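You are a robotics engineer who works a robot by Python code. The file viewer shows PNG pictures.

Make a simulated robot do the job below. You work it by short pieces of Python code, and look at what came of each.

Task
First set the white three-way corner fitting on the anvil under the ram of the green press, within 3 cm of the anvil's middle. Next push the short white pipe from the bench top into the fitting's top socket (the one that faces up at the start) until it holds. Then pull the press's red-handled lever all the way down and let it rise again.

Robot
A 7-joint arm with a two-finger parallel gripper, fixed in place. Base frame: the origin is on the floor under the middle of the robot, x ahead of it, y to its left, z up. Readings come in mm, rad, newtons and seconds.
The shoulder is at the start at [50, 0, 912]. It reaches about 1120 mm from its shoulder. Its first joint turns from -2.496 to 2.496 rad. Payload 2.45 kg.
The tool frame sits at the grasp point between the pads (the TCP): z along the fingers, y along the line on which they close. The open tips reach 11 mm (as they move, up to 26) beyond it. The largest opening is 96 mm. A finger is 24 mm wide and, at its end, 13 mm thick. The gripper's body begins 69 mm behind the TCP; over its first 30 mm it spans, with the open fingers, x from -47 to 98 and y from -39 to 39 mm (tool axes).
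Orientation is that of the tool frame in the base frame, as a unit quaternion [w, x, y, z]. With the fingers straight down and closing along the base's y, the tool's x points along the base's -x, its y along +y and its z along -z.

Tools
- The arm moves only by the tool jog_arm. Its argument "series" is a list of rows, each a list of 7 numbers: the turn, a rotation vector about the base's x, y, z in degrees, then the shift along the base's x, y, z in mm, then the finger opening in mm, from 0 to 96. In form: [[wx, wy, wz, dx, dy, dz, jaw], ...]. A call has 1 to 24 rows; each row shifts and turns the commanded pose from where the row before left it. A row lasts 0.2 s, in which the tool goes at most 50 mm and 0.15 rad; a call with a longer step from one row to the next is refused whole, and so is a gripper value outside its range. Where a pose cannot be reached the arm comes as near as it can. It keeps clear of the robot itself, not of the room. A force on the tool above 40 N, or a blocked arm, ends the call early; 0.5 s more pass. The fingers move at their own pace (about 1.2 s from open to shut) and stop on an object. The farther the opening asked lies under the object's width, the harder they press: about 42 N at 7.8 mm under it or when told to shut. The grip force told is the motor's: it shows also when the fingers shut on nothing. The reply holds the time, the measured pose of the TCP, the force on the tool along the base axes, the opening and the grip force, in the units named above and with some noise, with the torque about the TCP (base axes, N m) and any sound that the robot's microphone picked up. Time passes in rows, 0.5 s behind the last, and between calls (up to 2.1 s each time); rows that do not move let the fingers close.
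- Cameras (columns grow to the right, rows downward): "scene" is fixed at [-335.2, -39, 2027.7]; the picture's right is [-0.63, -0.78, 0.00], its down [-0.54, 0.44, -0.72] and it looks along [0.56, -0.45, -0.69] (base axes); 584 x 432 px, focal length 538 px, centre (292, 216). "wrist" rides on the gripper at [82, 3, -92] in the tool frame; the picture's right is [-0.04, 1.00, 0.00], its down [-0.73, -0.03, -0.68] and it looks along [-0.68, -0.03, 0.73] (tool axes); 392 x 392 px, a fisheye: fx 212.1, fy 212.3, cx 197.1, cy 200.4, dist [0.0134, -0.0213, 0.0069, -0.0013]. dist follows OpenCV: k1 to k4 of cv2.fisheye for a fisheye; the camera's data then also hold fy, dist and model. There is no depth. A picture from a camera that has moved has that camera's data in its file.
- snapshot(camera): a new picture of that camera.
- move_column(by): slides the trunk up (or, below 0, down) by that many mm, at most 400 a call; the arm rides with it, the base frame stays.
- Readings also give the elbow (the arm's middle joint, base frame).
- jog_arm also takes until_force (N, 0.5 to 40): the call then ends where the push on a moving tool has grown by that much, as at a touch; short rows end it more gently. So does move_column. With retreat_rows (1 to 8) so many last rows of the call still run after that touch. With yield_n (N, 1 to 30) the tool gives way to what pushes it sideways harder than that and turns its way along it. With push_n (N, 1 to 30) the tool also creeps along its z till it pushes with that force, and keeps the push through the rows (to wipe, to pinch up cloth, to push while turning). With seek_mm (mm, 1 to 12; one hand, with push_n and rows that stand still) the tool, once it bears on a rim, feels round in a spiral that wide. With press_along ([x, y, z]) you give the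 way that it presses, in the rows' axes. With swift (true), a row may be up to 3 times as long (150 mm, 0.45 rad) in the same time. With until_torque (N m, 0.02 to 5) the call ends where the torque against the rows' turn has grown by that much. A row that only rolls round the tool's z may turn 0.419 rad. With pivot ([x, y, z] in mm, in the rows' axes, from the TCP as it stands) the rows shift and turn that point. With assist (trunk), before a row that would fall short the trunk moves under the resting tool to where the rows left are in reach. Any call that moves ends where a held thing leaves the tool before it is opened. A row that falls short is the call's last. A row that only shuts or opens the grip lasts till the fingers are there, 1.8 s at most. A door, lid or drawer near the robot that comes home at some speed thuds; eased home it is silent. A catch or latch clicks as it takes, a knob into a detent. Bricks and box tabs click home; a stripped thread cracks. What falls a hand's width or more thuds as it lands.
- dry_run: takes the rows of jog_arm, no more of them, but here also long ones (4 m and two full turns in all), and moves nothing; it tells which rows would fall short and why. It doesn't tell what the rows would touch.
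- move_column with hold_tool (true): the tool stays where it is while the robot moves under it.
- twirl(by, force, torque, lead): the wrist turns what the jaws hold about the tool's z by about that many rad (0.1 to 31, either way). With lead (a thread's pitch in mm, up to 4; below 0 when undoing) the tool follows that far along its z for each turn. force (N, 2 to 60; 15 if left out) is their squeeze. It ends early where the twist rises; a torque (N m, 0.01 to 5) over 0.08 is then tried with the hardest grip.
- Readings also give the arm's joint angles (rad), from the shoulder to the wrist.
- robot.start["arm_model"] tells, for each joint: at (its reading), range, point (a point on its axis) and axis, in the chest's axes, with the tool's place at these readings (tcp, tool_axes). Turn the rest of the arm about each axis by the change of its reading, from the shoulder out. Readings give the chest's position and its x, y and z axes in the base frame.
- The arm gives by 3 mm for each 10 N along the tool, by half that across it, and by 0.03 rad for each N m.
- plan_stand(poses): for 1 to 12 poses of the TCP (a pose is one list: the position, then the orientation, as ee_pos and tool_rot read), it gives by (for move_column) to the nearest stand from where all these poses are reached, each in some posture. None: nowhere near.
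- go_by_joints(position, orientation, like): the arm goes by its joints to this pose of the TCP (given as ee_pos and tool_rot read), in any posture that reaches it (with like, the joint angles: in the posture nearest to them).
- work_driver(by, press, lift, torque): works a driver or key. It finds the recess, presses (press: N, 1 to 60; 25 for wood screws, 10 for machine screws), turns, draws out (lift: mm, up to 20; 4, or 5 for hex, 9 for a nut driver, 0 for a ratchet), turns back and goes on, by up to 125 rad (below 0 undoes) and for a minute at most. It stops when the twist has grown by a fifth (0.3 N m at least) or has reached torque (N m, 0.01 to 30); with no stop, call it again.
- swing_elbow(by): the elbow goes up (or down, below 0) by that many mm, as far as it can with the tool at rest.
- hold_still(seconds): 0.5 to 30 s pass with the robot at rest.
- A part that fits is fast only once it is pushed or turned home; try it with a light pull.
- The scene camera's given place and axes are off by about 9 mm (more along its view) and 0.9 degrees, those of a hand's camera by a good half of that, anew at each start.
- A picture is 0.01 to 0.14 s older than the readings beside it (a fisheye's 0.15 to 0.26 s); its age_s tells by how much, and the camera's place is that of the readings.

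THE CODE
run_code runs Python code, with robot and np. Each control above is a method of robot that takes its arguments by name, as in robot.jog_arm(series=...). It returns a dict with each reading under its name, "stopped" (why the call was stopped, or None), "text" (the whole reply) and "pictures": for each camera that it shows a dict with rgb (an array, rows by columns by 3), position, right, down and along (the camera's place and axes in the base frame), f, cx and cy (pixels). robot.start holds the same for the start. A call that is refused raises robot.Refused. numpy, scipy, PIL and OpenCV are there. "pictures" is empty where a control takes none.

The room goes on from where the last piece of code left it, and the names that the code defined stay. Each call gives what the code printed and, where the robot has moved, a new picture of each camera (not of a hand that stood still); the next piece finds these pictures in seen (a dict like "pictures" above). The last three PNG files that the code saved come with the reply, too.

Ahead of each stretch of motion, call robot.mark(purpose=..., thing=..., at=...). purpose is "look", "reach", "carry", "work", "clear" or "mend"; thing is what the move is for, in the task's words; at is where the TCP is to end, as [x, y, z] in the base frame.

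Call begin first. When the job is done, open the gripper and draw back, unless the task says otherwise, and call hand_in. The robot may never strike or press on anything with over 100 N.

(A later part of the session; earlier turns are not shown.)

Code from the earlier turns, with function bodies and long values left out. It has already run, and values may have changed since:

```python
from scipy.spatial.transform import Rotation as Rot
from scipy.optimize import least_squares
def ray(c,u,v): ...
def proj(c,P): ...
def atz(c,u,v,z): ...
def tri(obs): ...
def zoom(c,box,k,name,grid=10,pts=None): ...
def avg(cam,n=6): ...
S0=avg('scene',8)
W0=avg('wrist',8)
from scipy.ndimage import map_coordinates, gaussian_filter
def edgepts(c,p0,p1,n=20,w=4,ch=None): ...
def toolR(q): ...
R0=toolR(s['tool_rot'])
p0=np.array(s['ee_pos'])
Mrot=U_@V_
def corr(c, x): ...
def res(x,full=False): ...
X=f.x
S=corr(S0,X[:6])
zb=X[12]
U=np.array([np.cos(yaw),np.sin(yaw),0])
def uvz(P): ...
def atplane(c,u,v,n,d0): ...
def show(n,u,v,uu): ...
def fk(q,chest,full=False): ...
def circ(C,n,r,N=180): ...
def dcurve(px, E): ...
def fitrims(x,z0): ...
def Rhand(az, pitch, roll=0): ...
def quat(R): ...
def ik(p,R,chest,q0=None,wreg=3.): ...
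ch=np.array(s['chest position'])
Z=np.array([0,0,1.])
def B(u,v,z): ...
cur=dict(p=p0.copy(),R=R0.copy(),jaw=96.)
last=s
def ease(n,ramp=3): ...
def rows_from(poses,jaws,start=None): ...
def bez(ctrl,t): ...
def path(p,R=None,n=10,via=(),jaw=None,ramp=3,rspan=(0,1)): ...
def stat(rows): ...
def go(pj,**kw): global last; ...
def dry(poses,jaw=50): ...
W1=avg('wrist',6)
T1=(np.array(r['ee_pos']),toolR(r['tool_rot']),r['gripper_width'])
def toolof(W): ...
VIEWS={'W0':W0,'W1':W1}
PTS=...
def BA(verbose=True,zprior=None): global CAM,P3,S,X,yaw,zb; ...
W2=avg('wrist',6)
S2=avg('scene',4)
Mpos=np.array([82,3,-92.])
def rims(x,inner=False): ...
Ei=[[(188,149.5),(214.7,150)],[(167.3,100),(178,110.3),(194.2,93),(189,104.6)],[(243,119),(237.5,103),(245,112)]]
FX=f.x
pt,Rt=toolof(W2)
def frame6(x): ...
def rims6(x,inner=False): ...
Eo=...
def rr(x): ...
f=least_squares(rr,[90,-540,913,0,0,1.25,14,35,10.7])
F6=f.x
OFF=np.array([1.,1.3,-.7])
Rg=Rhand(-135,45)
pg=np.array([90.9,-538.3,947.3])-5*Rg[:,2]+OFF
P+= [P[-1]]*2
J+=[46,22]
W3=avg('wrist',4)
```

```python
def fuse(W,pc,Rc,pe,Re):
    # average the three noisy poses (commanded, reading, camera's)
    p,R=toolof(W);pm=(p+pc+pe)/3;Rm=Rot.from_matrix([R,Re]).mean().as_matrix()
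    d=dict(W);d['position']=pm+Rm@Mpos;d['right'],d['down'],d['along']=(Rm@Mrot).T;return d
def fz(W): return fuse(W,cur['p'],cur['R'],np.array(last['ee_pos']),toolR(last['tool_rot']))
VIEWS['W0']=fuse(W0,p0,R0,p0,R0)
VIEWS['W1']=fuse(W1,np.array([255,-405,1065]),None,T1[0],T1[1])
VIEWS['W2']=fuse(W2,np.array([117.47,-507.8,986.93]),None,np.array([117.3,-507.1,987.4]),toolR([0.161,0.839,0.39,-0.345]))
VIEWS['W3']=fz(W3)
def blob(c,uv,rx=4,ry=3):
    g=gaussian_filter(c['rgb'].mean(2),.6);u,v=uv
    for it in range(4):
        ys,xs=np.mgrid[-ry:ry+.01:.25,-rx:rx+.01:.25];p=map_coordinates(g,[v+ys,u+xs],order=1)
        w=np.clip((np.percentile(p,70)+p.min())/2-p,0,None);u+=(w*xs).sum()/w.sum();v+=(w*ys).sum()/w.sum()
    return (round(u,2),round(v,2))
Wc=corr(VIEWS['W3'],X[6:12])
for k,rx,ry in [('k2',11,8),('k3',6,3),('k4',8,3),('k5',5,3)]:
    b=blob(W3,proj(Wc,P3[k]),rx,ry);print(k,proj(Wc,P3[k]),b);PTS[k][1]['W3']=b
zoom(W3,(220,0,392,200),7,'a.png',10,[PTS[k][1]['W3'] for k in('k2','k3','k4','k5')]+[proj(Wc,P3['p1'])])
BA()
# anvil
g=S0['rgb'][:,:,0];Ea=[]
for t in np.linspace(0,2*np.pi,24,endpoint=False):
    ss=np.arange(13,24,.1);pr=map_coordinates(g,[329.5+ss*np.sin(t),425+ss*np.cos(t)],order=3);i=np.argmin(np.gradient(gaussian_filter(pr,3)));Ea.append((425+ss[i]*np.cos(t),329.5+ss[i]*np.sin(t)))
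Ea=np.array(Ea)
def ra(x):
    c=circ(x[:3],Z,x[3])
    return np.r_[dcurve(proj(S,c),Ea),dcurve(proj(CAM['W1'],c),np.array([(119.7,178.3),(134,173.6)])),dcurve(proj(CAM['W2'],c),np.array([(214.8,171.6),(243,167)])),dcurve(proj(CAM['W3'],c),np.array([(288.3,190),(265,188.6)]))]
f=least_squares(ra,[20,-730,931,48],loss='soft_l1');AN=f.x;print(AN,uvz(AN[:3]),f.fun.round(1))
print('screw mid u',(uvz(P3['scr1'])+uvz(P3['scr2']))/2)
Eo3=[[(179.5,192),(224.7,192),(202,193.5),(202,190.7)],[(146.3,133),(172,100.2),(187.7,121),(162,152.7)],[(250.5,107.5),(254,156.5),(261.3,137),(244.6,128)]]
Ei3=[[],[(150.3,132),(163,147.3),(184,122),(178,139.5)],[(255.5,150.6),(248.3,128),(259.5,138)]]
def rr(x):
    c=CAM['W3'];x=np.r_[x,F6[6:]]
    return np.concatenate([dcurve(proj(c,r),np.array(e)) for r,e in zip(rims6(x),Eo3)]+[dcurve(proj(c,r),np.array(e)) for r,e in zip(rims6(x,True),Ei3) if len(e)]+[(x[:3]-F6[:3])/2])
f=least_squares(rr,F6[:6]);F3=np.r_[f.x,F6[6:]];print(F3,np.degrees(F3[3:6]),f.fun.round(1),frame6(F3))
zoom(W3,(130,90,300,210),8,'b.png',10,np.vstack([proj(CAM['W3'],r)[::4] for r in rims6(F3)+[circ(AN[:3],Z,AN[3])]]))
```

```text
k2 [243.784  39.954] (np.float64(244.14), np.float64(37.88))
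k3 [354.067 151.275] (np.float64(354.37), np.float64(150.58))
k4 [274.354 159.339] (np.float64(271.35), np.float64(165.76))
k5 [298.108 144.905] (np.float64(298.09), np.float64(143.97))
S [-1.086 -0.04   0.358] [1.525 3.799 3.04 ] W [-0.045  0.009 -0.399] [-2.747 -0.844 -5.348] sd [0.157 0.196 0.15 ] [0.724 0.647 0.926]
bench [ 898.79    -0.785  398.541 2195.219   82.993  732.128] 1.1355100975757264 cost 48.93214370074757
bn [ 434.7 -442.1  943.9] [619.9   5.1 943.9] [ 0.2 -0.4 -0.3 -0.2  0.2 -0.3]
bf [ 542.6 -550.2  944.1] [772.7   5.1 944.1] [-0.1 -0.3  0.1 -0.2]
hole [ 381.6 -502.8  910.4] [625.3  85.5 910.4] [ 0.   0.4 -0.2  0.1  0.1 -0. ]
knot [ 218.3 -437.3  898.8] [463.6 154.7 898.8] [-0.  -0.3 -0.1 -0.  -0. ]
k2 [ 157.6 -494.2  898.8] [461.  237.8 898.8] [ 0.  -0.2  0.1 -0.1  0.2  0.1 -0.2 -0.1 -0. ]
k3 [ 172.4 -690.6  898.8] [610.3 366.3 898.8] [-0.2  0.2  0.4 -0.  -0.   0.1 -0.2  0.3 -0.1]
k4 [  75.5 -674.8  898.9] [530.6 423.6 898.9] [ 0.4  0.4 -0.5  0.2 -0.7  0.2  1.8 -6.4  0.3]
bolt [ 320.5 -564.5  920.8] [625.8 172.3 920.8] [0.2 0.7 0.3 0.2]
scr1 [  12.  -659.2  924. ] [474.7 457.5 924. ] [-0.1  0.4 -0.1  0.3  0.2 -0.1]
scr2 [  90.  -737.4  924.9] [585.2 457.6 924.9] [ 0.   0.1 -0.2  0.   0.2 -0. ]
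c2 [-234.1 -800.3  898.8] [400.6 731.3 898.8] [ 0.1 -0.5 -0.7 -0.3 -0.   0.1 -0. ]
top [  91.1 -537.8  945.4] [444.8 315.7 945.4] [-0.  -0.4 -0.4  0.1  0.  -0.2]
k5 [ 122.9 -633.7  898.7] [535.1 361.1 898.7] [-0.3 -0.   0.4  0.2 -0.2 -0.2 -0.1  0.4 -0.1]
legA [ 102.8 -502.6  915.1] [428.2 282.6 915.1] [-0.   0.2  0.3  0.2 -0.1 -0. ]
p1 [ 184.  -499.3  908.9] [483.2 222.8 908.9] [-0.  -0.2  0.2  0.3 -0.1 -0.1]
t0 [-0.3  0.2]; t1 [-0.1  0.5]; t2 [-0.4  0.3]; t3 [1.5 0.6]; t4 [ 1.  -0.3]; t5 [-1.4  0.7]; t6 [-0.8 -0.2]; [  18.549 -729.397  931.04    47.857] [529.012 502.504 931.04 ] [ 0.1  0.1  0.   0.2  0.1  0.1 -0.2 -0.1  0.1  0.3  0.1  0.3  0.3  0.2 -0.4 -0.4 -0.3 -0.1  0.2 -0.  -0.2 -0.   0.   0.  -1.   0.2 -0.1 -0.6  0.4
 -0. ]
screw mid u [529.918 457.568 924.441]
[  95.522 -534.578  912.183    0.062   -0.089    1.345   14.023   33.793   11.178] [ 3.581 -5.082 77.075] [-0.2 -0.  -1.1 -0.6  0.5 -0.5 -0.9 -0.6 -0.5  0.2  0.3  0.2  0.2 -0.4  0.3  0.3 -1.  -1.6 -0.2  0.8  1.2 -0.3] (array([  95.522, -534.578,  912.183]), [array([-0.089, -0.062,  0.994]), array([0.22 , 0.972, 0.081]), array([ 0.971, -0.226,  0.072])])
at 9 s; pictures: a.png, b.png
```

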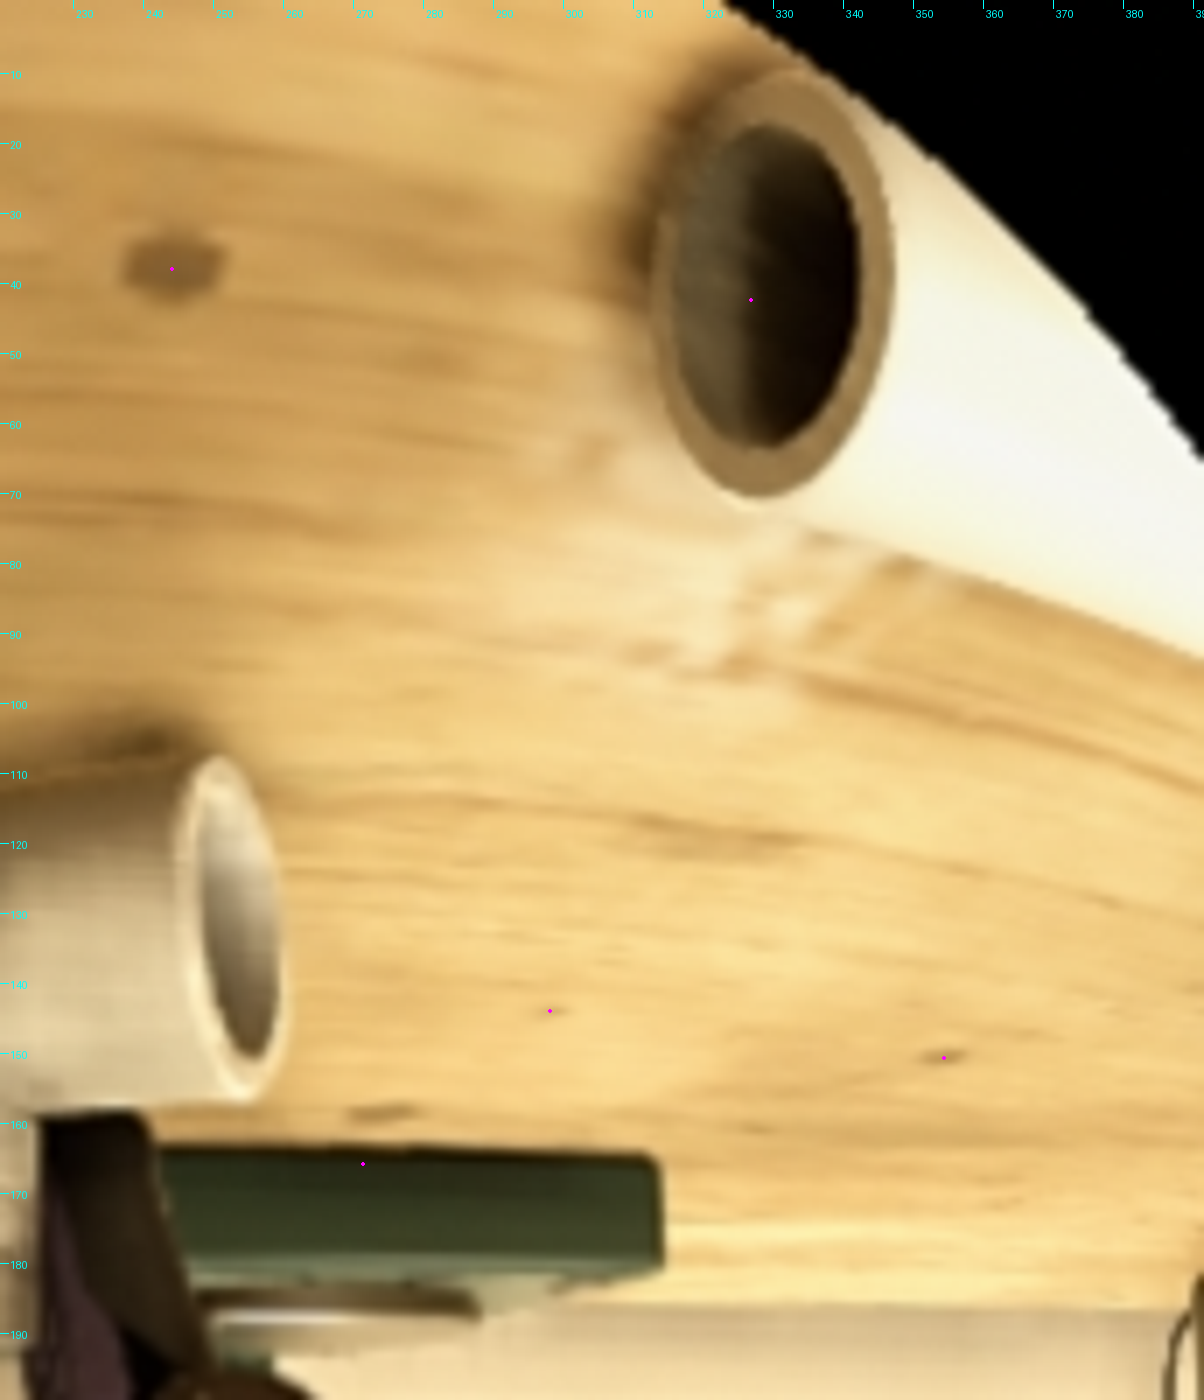

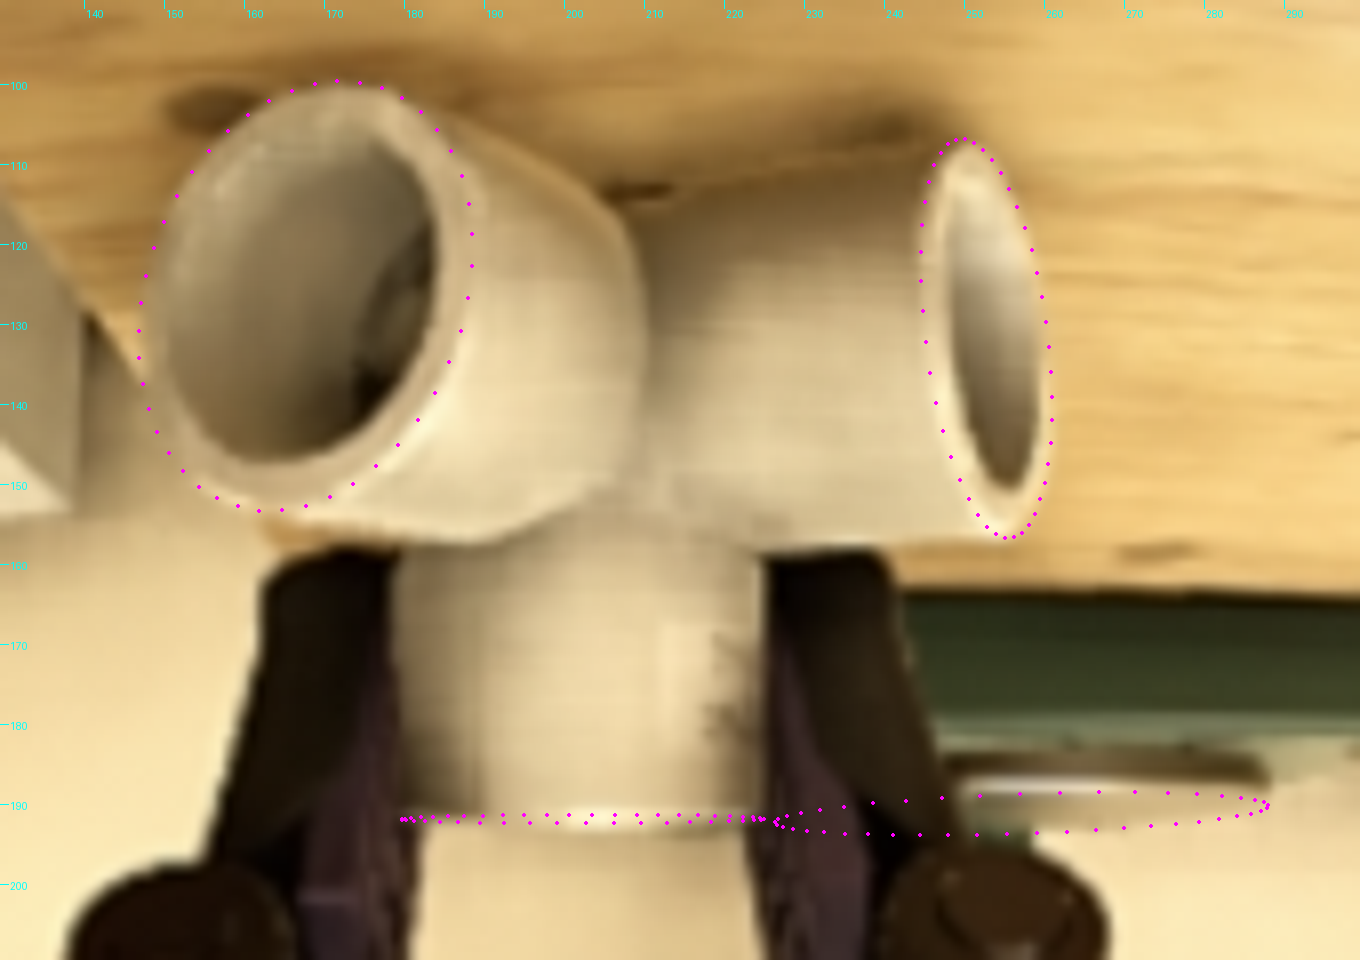

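```python
PTS['k4'][1]['W3']=(274,158.4);PTS['p1'][1]['W3']=(329.5,40.5)
hub_t=cur['R'].T@(F3[:3]-toolof(VIEWS['W3'])[0]);print(hub_t)
Rp=Rhand(-122,45);hub=B(529.5,499.5,944.5);pp_=hub-Rp@hub_t;print(pp_)
robot.mark(purpose='carry',thing='white three-way corner fitting',at=pp_.tolist())
r=go(path(pp_+[0,0,4],Rp,n=14,via=[cur['p']+[0,0,75],pp_+[0,0,55]]))
W4=fz(avg('wrist',2))
r=go(path(pp_+[0,0,-3],n=7,ramp=1),until_force=2.5)
W5=fz(avg('wrist',4));S5=avg('scene',3)
zoom(W5,(90,60,320,260),6,'a.png',10,proj(corr(W5,X[6:12]),circ(AN[:3],Z,AN[3]))[::3])
```

```text
[27.664  0.672 25.96 ]
[  19.81  -728.284  982.418]
rows 14 maxturn 0.020 maxstep 22.3
time_s: 12.4
ee_pos: [19.3, -727.6, 985.9]
tool_rot: [0.185, 0.808, 0.448, -0.334]
ft_force: [0.5, 0.3, -1.0]
torque: [-0.01, 0.02, 0.0]
gripper_width: 27.8
gripper_force: 24.0
joint angles: [1.948, 0.236, -0.443, 0.293, -0.023, 0.185, 1.031]
elbow: [136.3, -375.6, 1269.9]
joints allow a turn about the tool's z of: [1.92, -4.363]
trunk travel left (down, up): [-572.0, 68.0]
chest position: [1.3, -0.7, 997.3]
chest axes: [[1.0, -0.0001, 0.0001], [0.0001, 1.0, 0.0002], [-0.0001, -0.0002, 1.0]]
err [-0.51   0.684 -0.518] [ 0.088 -0.034  0.006]
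rows 7 maxturn 0.000 maxstep 1.1
time_s: 14.3
ee_pos: [20.1, -729.6, 981.1]
tool_rot: [0.185, 0.809, 0.447, -0.334]
ft_force: [0.1, 0.1, 1.2]
torque: [-0.01, 0.01, -0.02]
gripper_width: 27.8
gripper_force: 23.9
joint angles: [1.946, 0.236, -0.447, 0.295, -0.023, 0.183, 1.038]
elbow: [135.3, -372.6, 1267.2]
joints allow a turn about the tool's z of: [1.92, -4.538]
trunk travel left (down, up): [-572.0, 68.0]
chest position: [1.3, -0.6, 997.3]
chest axes: [[1.0, 0.0, 0.0001], [0.0, 1.0, 0.0001], [-0.0001, -0.0001, 1.0]]
stopped in row 7: the force on the tool changed by as much as was asked; the commanded pose now lies on the row's line, as far along as the tool got
err [ 0.29  -1.316  1.682] [ 0.071 -0.094 -0.138]
at 14 s; pictures: scene, wrist, a.png
```

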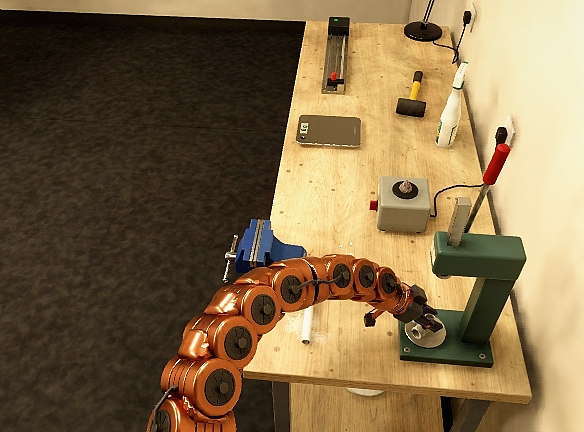

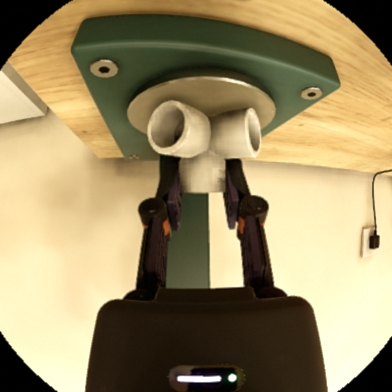

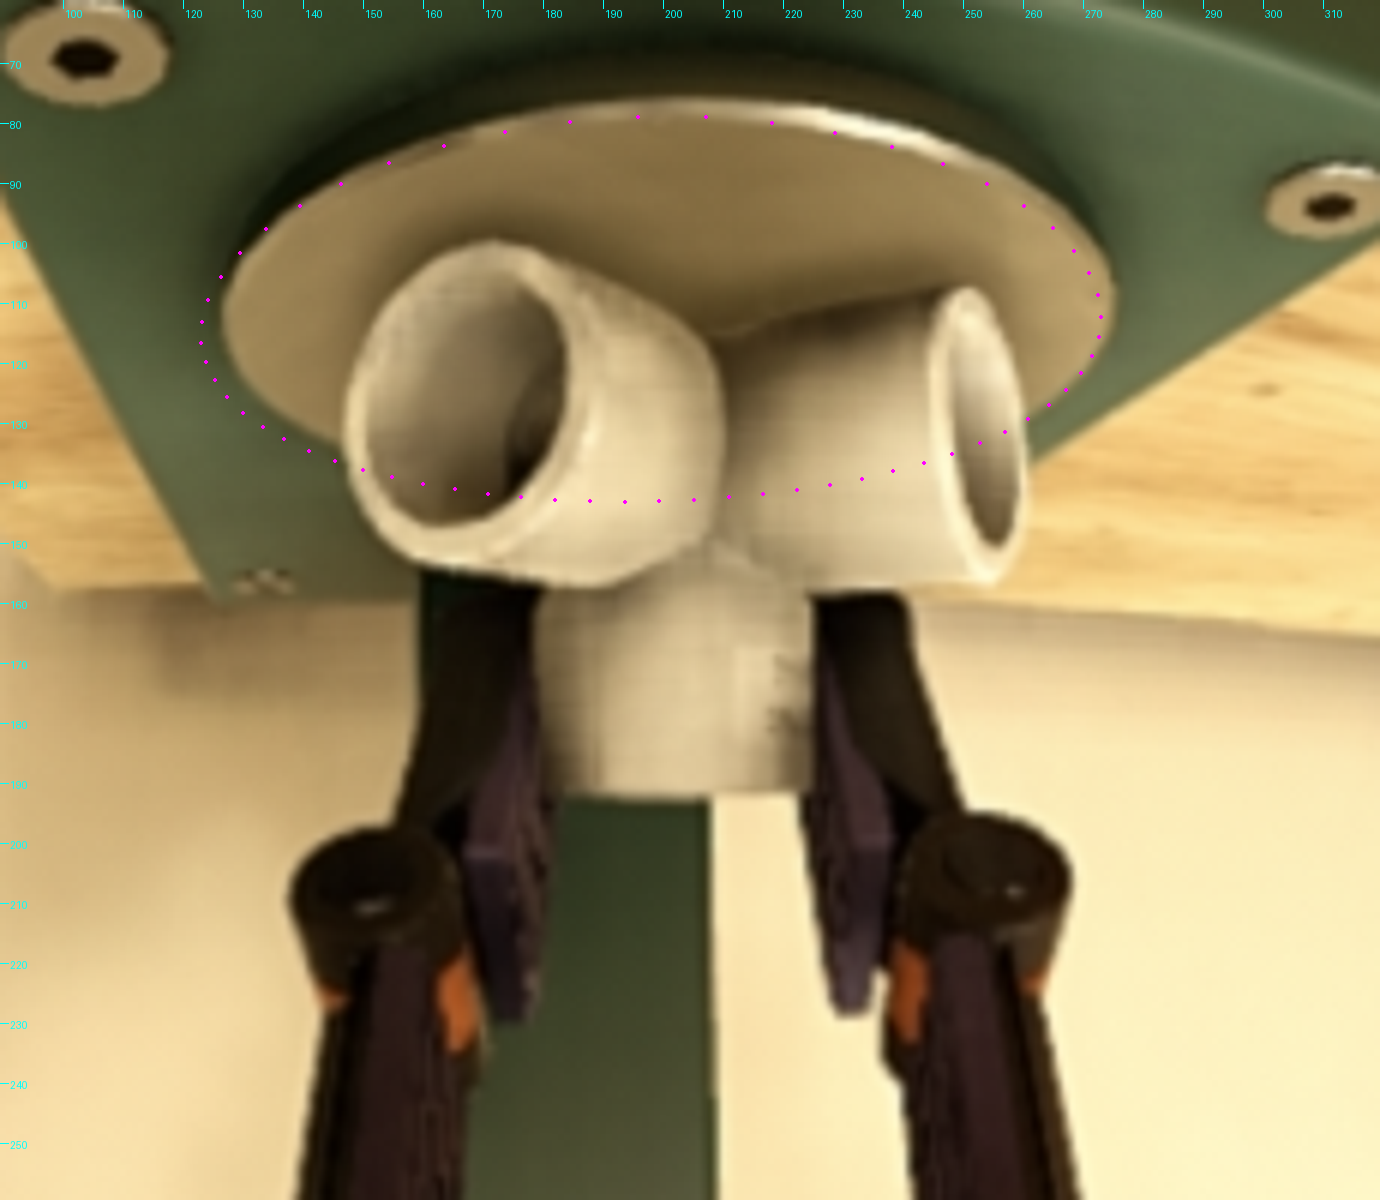

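```python
cur.update(p=np.array([pp_[0],pp_[1],981.2]),R=Rp)
pe=cur['p']-75*Rp[:,2]
robot.mark(purpose='clear',thing='white three-way corner fitting',at=pe.tolist())
P,J=path(pe,n=6,jaw=42)
r=go(([(cur['p'],cur['R'])]+P,[42]+J))
W6=fz(avg('wrist',6));S6=avg('scene',3)
zoom(W6,(110,50,300,190),8,'a.png',10)
print('cabinet corner',[uvz(tri(o)[0]) for o in ([(CAM['W1'],54,154),(CAM['W2'],130,144),(CAM['W3'],139,153.5)],[(CAM['W1'],45,75),(CAM['W2'],62,58)],[(CAM['W2'],23,216),(CAM['W3'],23,240)])])
```

```text
rows 7 maxturn 0.000 maxstep 20.3
time_s: 16.8
ee_pos: [48.7, -685.0, 1035.2]
tool_rot: [0.185, 0.808, 0.448, -0.334]
ft_force: [0.8, 0.4, 0.4]
torque: [0.0, 0.01, -0.02]
gripper_width: 41.5
gripper_force: 0.0
joint angles: [1.782, 0.178, -0.393, 0.349, 0.045, 0.183, 0.96]
elbow: [169.2, -329.3, 1315.4]
joints allow a turn about the tool's z of: [2.269, -4.538]
trunk travel left (down, up): [-572.0, 68.0]
chest position: [1.3, -0.6, 997.3]
chest axes: [[1.0, 0.0, 0.0001], [0.0, 1.0, 0.0001], [-0.0001, -0.0001, 1.0]]
err [ 0.786 -1.691  0.967] [ 0.088 -0.034  0.006]
cabinet corner [array([265.8  , 752.152, 794.828]), array([268.123, 343.337, 794.798]), array([ 162.533,  428.506, 1002.663])]
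at 17 s; pictures: scene, wrist, a.png
```

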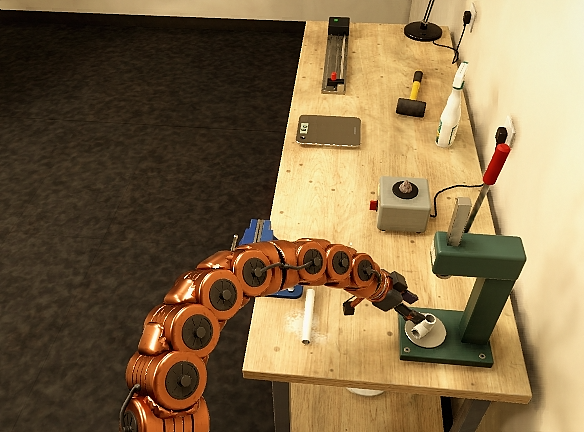

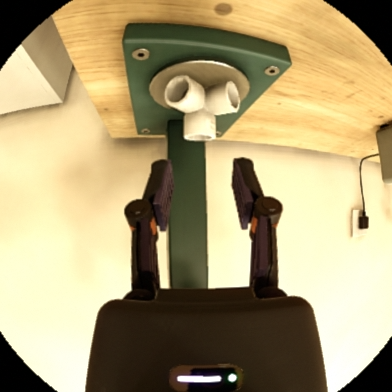

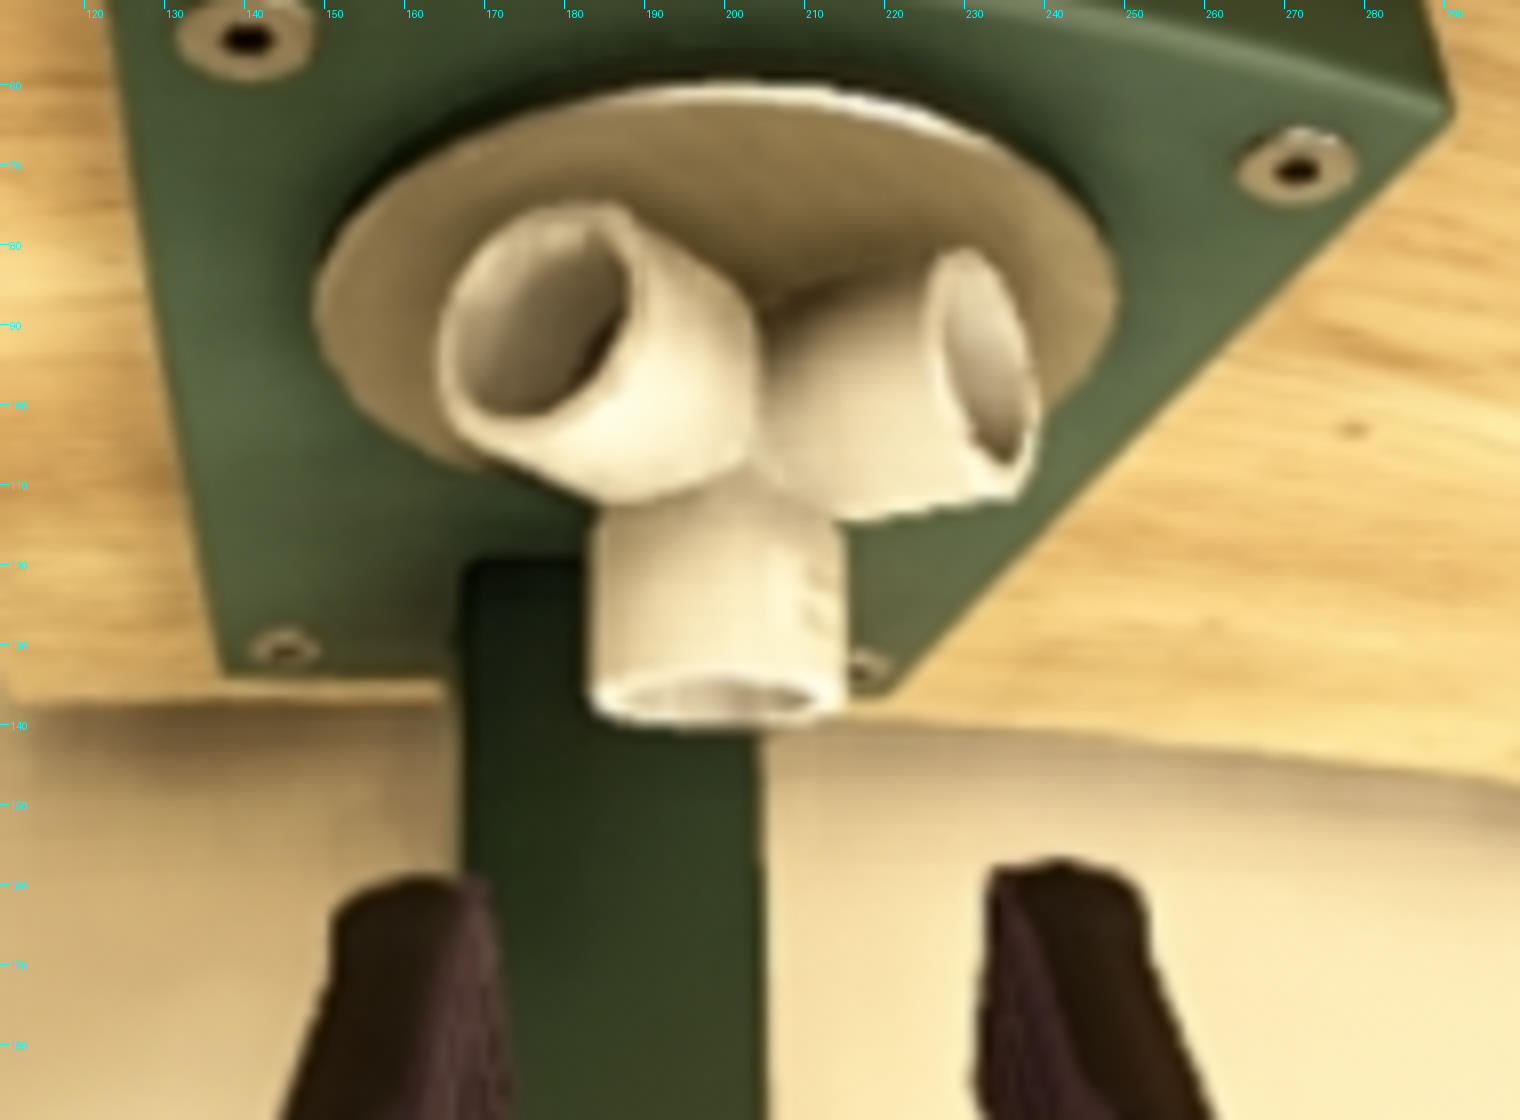

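```python
VIEWS['W5']=W5;VIEWS['W6']=W6
PTS['scr1'][1].update(W5=(103.8,69.2),W6=(140.4,54.2));PTS['scr2'][1].update(W5=(311.1,93.9),W6=(271.7,70.7))
PTS['scr3']=(None,{'S':(481.8,355.5),'W5':(133.3,156.3),'W6':(145.1,130.7)})
PTS['k6']=(0,{'S':(438.8,296.1),'W5':(300.3,124.3),'W6':(278.5,103.2)})
PTS['k4'][1]['W6']=blob(W6,(223,9),12,8)
BA()
def ra(x):
    c=circ(x[:3],Z,x[3])
    return np.r_[dcurve(proj(S,c),Ea),dcurve(proj(CAM['W5'],c),np.array([(126.5,112),(275.5,108),(205,76.5),(141,130)])),dcurve(proj(CAM['W6'],c),np.array([(148.5,88),(249.2,87),(200,60.2),(163,106)])),dcurve(proj(CAM['W3'],c),np.array([(288.3,190),(265,188.6)]))]
f=least_squares(ra,AN,loss='soft_l1');AN=f.x;print('anvil',AN,uvz(AN[:3]),f.fun.round(1))
Eo6=[[(183,136.5),(215.6,136.7),(199,140.7),(199,133)],[(164,94),(173,105),(182,74.6),(189.8,86)],[(229.5,80.4),(239.6,101.5),(235.5,111.7),(225,90)]]
Ei6=[[(186.5,136.6),(212,136.8)],[(166.3,95),(173.5,102.1),(188.3,86),(183,96.5)],[(235.3,107.7),(227.5,90),(237.7,101)]]
def rr(x):
    c=CAM['W6'];x=np.r_[x,F6[6:]]
    return np.concatenate([dcurve(proj(c,r),np.array(e)) for r,e in zip(rims6(x),Eo6)]+[dcurve(proj(c,r),np.array(e)) for r,e in zip(rims6(x,True),Ei6) if len(e)]+[[(x[2]-AN[2]-13.2)/.5]])
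f=least_squares(rr,np.r_[hub,.07,-.07,1.57]);FA=np.r_[f.x,F6[6:]];print(FA,np.degrees(FA[3:6]),f.fun.round(1));C,D=frame6(FA);print('hub',uvz(C),'axis',uvz(D[0]),'mouth',uvz(C+FA[7]*D[0]))
zoom(S6,(400,305,450,350),20,'a.png',5,np.vstack([proj(S,r)[::4] for r in rims6(FA)]))
# pipe far end
for c,uv in((S,(310.3,290.7)),(CAM['W1'],(245.7,133))):print('p2',uvz(atz(c,*uv,zb+10.65)))
zoom(W1,(150,85,270,150),12,'b.png',10,np.vstack([proj(CAM['W1'],circ(B(u,v,zb+10.65),U,10.65))[::5] for u,v in((483.5,222.3),(633.5,222.3))]))
```

```text
S [-1.087 -0.05   0.363] [1.777 3.663 2.436] W [-0.126  0.057 -0.357] [-2.944 -1.045 -5.446] sd [0.127 0.13  0.129] [0.653 0.606 0.849]
bench [ 898.31    -0.785  398.688 2196.786   82.875  732.535] 0.9028527623830317 cost 24.05362006837133
bn [ 434.9 -442.   943.7] [620.1   4.9 943.7] [ 0.2 -0.4 -0.3 -0.2  0.2 -0.3]
bf [ 542.9 -550.2  943.9] [773.    5.  943.9] [-0.1 -0.3  0.1 -0.2]
hole [ 381.8 -502.8  910.1] [625.5  85.4 910.1] [ 0.   0.5 -0.3  0.1  0.1 -0.1]
knot [ 218.3 -437.4  898.3] [463.7 154.8 898.3] [ 0.  -0.3 -0.1 -0.1 -0. ]
k2 [ 157.4 -494.2  898.3] [460.9 238.  898.3] [ 0.1 -0.1 -0.  -0.1 -0.2  0.2  0.1 -0.1  0. ]
k3 [ 172.4 -691.5  898.3] [610.9 366.9 898.3] [ 0.   0.1  0.4 -0.  -0.1  0.1 -0.  -0.   0. ]
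k4 [  76.8 -674.7  898.3] [531.5 422.6 898.3] [-0.1  0.2 -0.1 -0.1 -0.1 -0.3  0.2  0.2  0.   0.1  0. ]
bolt [ 320.7 -564.6  920.6] [626.1 172.3 920.6] [0.2 0.7 0.3 0.2]
scr1 [  11.7 -660.4  923.5] [475.4 458.6 923.5] [ 0.3  0.2  0.   0.3  0.4 -0.1 -0.3 -0.2  0.3  0.2]
scr2 [  90.3 -737.4  924.7] [585.4 457.4 924.7] [-0.1  0.  -0.2 -0.   0.1 -0.1  0.  -0.1 -0.   0.3]
c2 [-234.1 -800.9  898.3] [401.  731.8 898.3] [ 0.1 -0.6 -0.7 -0.4 -0.1 -0.  -0. ]
top [  91.1 -537.9  945.1] [444.9 315.8 945.1] [-0.  -0.4 -0.4  0.1  0.  -0.2]
k5 [ 122.7 -634.4  898.3] [535.5 361.7 898.3] [-0.  -0.   0.3  0.2 -0.3 -0.2  0.1  0.1 -0. ]
legA [ 102.9 -502.7  914.8] [428.3 282.6 914.8] [-0.   0.2  0.3  0.2 -0.1 -0. ]
p1 [ 184.3 -498.7  909.3] [483.1 222.2 909.3] [-0.3 -0.3  0.2  0.4  0.2  0.1 -0.2 -0.1]
scr3 [-108.9 -780.   923.9] [474.7 628.4 923.9] [-0.   0.3  0.1  0.4  0.  -0.4]
k6 [  72.4 -853.6  898.3] [654.9 552.2 898.3] [-0.1  0.1  0.   0.2  0.  -0.  -0. ]
t0 [-0.2  0.2]; t1 [-0.1  0.5]; t2 [-0.4  0.3]; t3 [1.6 0.6]; t4 [ 1.1 -0.3]; t5 [-1.3  0.7]; t6 [-0.8 -0.2]; anvil [  19.354 -730.69   929.131   48.114] [530.495 502.85  929.131] [ 0.1  0.1  0.1  0.2  0.2  0.1 -0.2 -0.1  0.1  0.2  0.1  0.2  0.1 -0.  -0.6 -0.6 -0.4 -0.2  0.  -0.1 -0.2 -0.1 -0.  -0.  -0.3  0.4 -0.2 -1.1  0.5
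 -0.1  0.2  0.3  0.7 -1.7]
[  20.223 -730.031  942.75     0.053   -0.091    1.592   14.023   33.793   11.178] [ 3.036 -5.235 91.228] [ 0.8  1.   0.7 -0.4  0.4 -0.2  0.  -0.7 -0.1  0.4  0.5 -0.   0.5  0.5  0.5  0.1  0.6 -0.3 -0.2 -0.9 -0.2  0.8]
hub [530.644 501.769 942.75 ] axis [-0.027  0.102  0.994] mouth [529.729 505.212 976.355]
p2 [632.443 222.701 908.96 ]
p2 [633.31  222.905 908.96 ]
at 17 s; pictures: a.png, b.png
```

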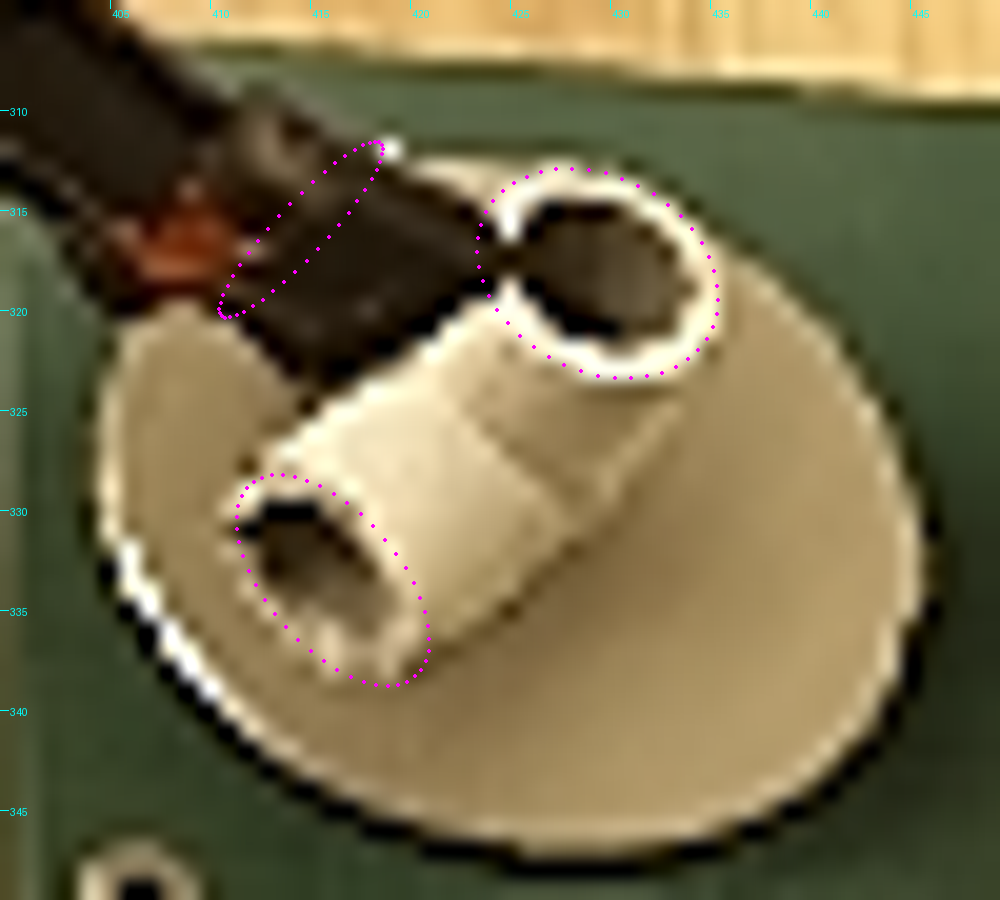

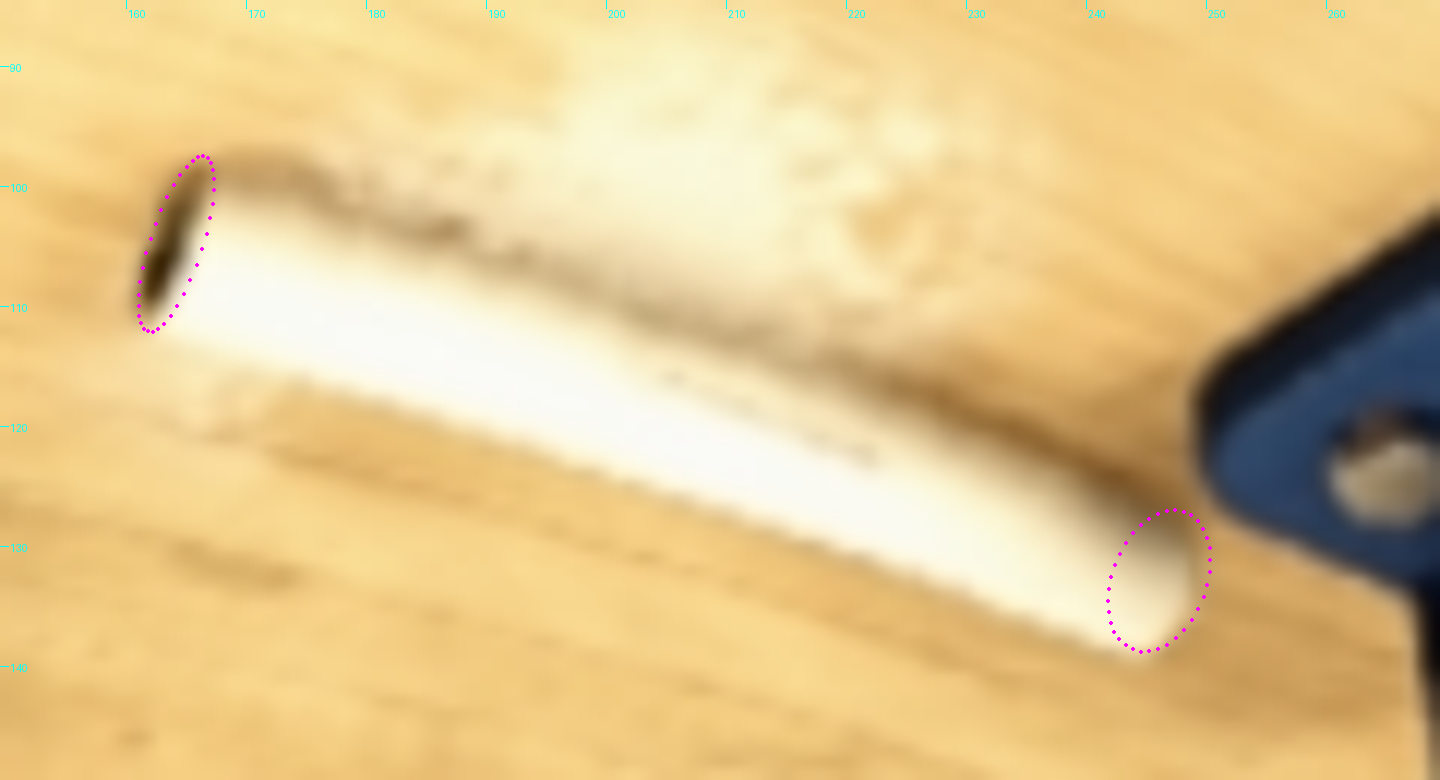

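```python
print('vise base corner',uvz(atz(S,301,295,zb+10)),uvz(atz(S,297,298,zb)),uvz(atz(CAM['W1'],249,120,zb+6)))
print('vise rear top near',uvz(tri([(S,301,269),(CAM['W1'],272,159)])[0]),'jaw near',uvz(tri([(S,262.5,261.5),(CAM['W1'],317,179)])[0]))
A_=12
Rpk=Rhand(-45,90+A_);pipe_tip0=B(483.2,222.3,909);G=95
ppk=B(483.2+G,222.3,909)-Rpk[:,2]*18.5;print(ppk,uvz(ppk))
tip_t=Rpk.T@(pipe_tip0-ppk);ax_t=Rpk.T@U;print(tip_t,ax_t)
axis=B(-0.005,.102,.994);axis/=np.linalg.norm(axis);mouth=B(529.8,505.2,976.4)
def Rins(az,axis):
    R=Rhand(az,A_);a=R@ax_t;w=np.cross(a,axis);return Rot.from_rotvec(w/np.linalg.norm(w)*np.arcsin(np.linalg.norm(w))).as_matrix()@R
for az in(-50,-60,-70):
    Ri=Rins(az,axis);pi=mouth-Ri@tip_t
    seq=[(B(560,300,1060),Rhand(-80,75)),(ppk+[0,0,60],Rpk),(ppk,Rpk),(ppk+[0,0,60],Rpk),(B(520,360,1080),Rhand(az,50)),(pi+B(-25,-25,14),Ri),(pi,Ri),(pi-20*axis,Ri),(pi+B(-70,0,0),Ri)]
    dry(seq);q=np.array(last['joint angles'])
    for p,R in seq:
        q,e=ik(np.array(p),R,ch,q);print(q,round(e,1),[uvz(a).round().tolist() for a in fk(q,ch,True)[2][[3,5]]])
```

```text
vise base corner [617.017 200.064 908.31 ] [613.979 190.094 898.31 ] [614.974 194.721 904.31 ]
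vise rear top near [659.83  195.729 960.69 ] jaw near [ 621.373  104.833 1025.444]
[ 254.228 -568.826  927.096] [582.046 222.299 927.096]
[92.924  0.025 38.252] [-0.978 -0.    -0.208]
every row is in reach
[ 1.618  0.206 -0.203  0.219  0.318  0.448  0.035] 0.1 [[322.0, 142.0, 1351.0], [515.0, 269.0, 1264.0]]
[ 1.346  0.34  -0.107  0.066  0.037  0.681 -0.374] 0.3 [[398.0, 132.0, 1223.0], [626.0, 222.0, 1194.0]]
[ 1.361  0.367 -0.121  0.074  0.035  0.642 -0.361] 0.0 [[403.0, 135.0, 1191.0], [626.0, 222.0, 1134.0]]
[ 1.334  0.34  -0.099  0.066  0.027  0.681 -0.379] 0.0 [[399.0, 131.0, 1223.0], [626.0, 222.0, 1194.0]]
[ 1.41   0.174  0.273  0.302  0.102  0.298 -0.988] 0.2 [[205.0, 233.0, 1366.0], [385.0, 348.0, 1242.0]]
[ 1.435  0.262  0.554  0.219  0.738  0.397 -1.763] 0.1 [[133.0, 297.0, 1220.0], [280.0, 475.0, 1133.0]]
[ 1.457  0.323  0.466  0.172  0.936  0.421 -1.68 ] 0.1 [[170.0, 307.0, 1192.0], [305.0, 500.0, 1119.0]]
[ 1.442  0.335  0.477  0.172  0.96   0.422 -1.718] 0.0 [[172.0, 306.0, 1179.0], [305.0, 498.0, 1099.0]]
[ 1.54   0.281  0.532  0.215  0.774  0.43  -1.788] 0.0 [[109.0, 309.0, 1211.0], [235.0, 500.0, 1119.0]]
every row is in reach
[ 1.618  0.206 -0.203  0.219  0.318  0.448  0.035] 0.1 [[322.0, 142.0, 1351.0], [515.0, 269.0, 1264.0]]
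[ 1.346  0.34  -0.107  0.066  0.037  0.681 -0.374] 0.3 [[398.0, 132.0, 1223.0], [626.0, 222.0, 1194.0]]
[ 1.361  0.367 -0.121  0.074  0.035  0.642 -0.361] 0.0 [[403.0, 135.0, 1191.0], [626.0, 222.0, 1134.0]]
[ 1.334  0.34  -0.099  0.066  0.027  0.681 -0.379] 0.0 [[399.0, 131.0, 1223.0], [626.0, 222.0, 1194.0]]
[ 1.423  0.168  0.223  0.324  0.071  0.246 -0.754] 0.2 [[215.0, 219.0, 1381.0], [389.0, 325.0, 1242.0]]
[ 1.388  0.22   0.628  0.262  0.651  0.293 -1.828] 0.1 [[115.0, 284.0, 1227.0], [287.0, 437.0, 1137.0]]
[ 1.361  0.273  0.562  0.216  0.817  0.326 -1.766] 0.0 [[157.0, 290.0, 1209.0], [312.0, 462.0, 1123.0]]
[ 1.339  0.285  0.58   0.214  0.845  0.329 -1.81 ] 0.0 [[160.0, 289.0, 1195.0], [312.0, 460.0, 1103.0]]
[ 1.488  0.236  0.616  0.259  0.667  0.328 -1.854] 0.0 [[89.0, 294.0, 1220.0], [242.0, 462.0, 1123.0]]
every row is in reach
[ 1.618  0.206 -0.203  0.219  0.318  0.448  0.035] 0.1 [[322.0, 142.0, 1351.0], [515.0, 269.0, 1264.0]]
[ 1.346  0.34  -0.107  0.066  0.037  0.681 -0.374] 0.3 [[398.0, 132.0, 1223.0], [626.0, 222.0, 1194.0]]
[ 1.361  0.367 -0.121  0.074  0.035  0.642 -0.361] 0.0 [[403.0, 135.0, 1191.0], [626.0, 222.0, 1134.0]]
[ 1.334  0.34  -0.099  0.066  0.027  0.681 -0.379] 0.0 [[399.0, 131.0, 1223.0], [626.0, 222.0, 1194.0]]
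[ 1.459  0.166  0.132  0.342  0.083  0.206 -0.494] 0.2 [[234.0, 198.0, 1395.0], [397.0, 303.0, 1242.0]]
[ 1.443  0.222  0.628  0.353  1.064  0.176 -2.297] 1.2 [[98.0, 289.0, 1225.0], [300.0, 401.0, 1142.0]]
[ 1.428  0.262  0.548  0.315  1.171  0.209 -2.194] 0.0 [[138.0, 296.0, 1222.0], [325.0, 425.0, 1127.0]]
[ 1.395  0.271  0.576  0.31   1.178  0.215 -2.236] 0.0 [[140.0, 294.0, 1207.0], [325.0, 423.0, 1107.0]]
[ 1.571  0.237  0.598  0.356  1.032  0.209 -2.268] 0.0 [[68.0, 299.0, 1225.0], [255.0, 425.0, 1127.0]]
at 17 s; pictures: scene, wrist
```

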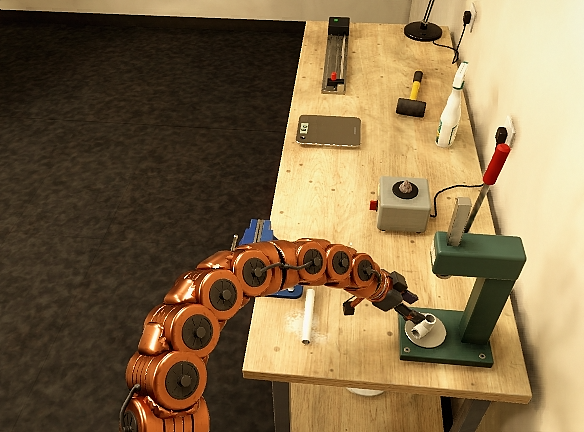

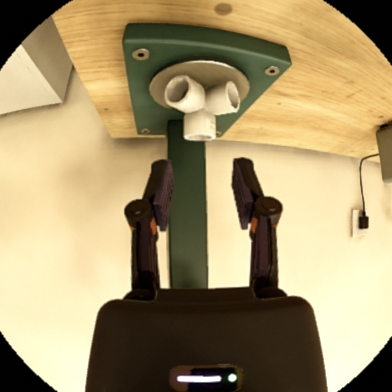

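```python
robot.mark(purpose='reach',thing='short white pipe',at=ppk.tolist())
r=go(path(ppk+[0,0,30],Rpk,n=15,via=[B(540,350,1045),ppk+[0,0,85]],jaw=38))
W7=fz(avg('wrist',6));S7=avg('scene',3)
Wc=corr(W7,X[6:12])
zoom(W7,(60,0,340,260),5,'a.png',10,np.vstack([proj(Wc,circ(B(u,222.3,909),U,10.65))[::6] for u in(483.2,520,560,600,632.5)]+[[proj(Wc,P) for P in P3.values()]]))
```

```text
rows 15 maxturn 0.133 maxstep 21.8
time_s: 20.3
ee_pos: [253.4, -570.5, 956.9]
tool_rot: [-0.096, 0.382, 0.918, 0.039]
ft_force: [0.8, 0.1, 0.7]
torque: [-0.04, 0.03, -0.02]
gripper_width: 37.4
gripper_force: 0.1
joint angles: [1.251, 0.321, -0.047, 0.182, -0.03, 0.548, -0.393]
elbow: [213.4, -404.4, 1290.2]
joints allow a turn about the tool's z of: [3.316, -2.618]
trunk travel left (down, up): [-572.0, 68.0]
chest position: [1.4, -0.6, 997.3]
chest axes: [[1.0, 0.0, 0.0], [0.0, 1.0, 0.0001], [0.0, -0.0001, 1.0]]
err [-0.828 -1.674 -0.196] [-0.142 -0.001 -0.176]
at 20 s; pictures: scene, wrist, a.png
```

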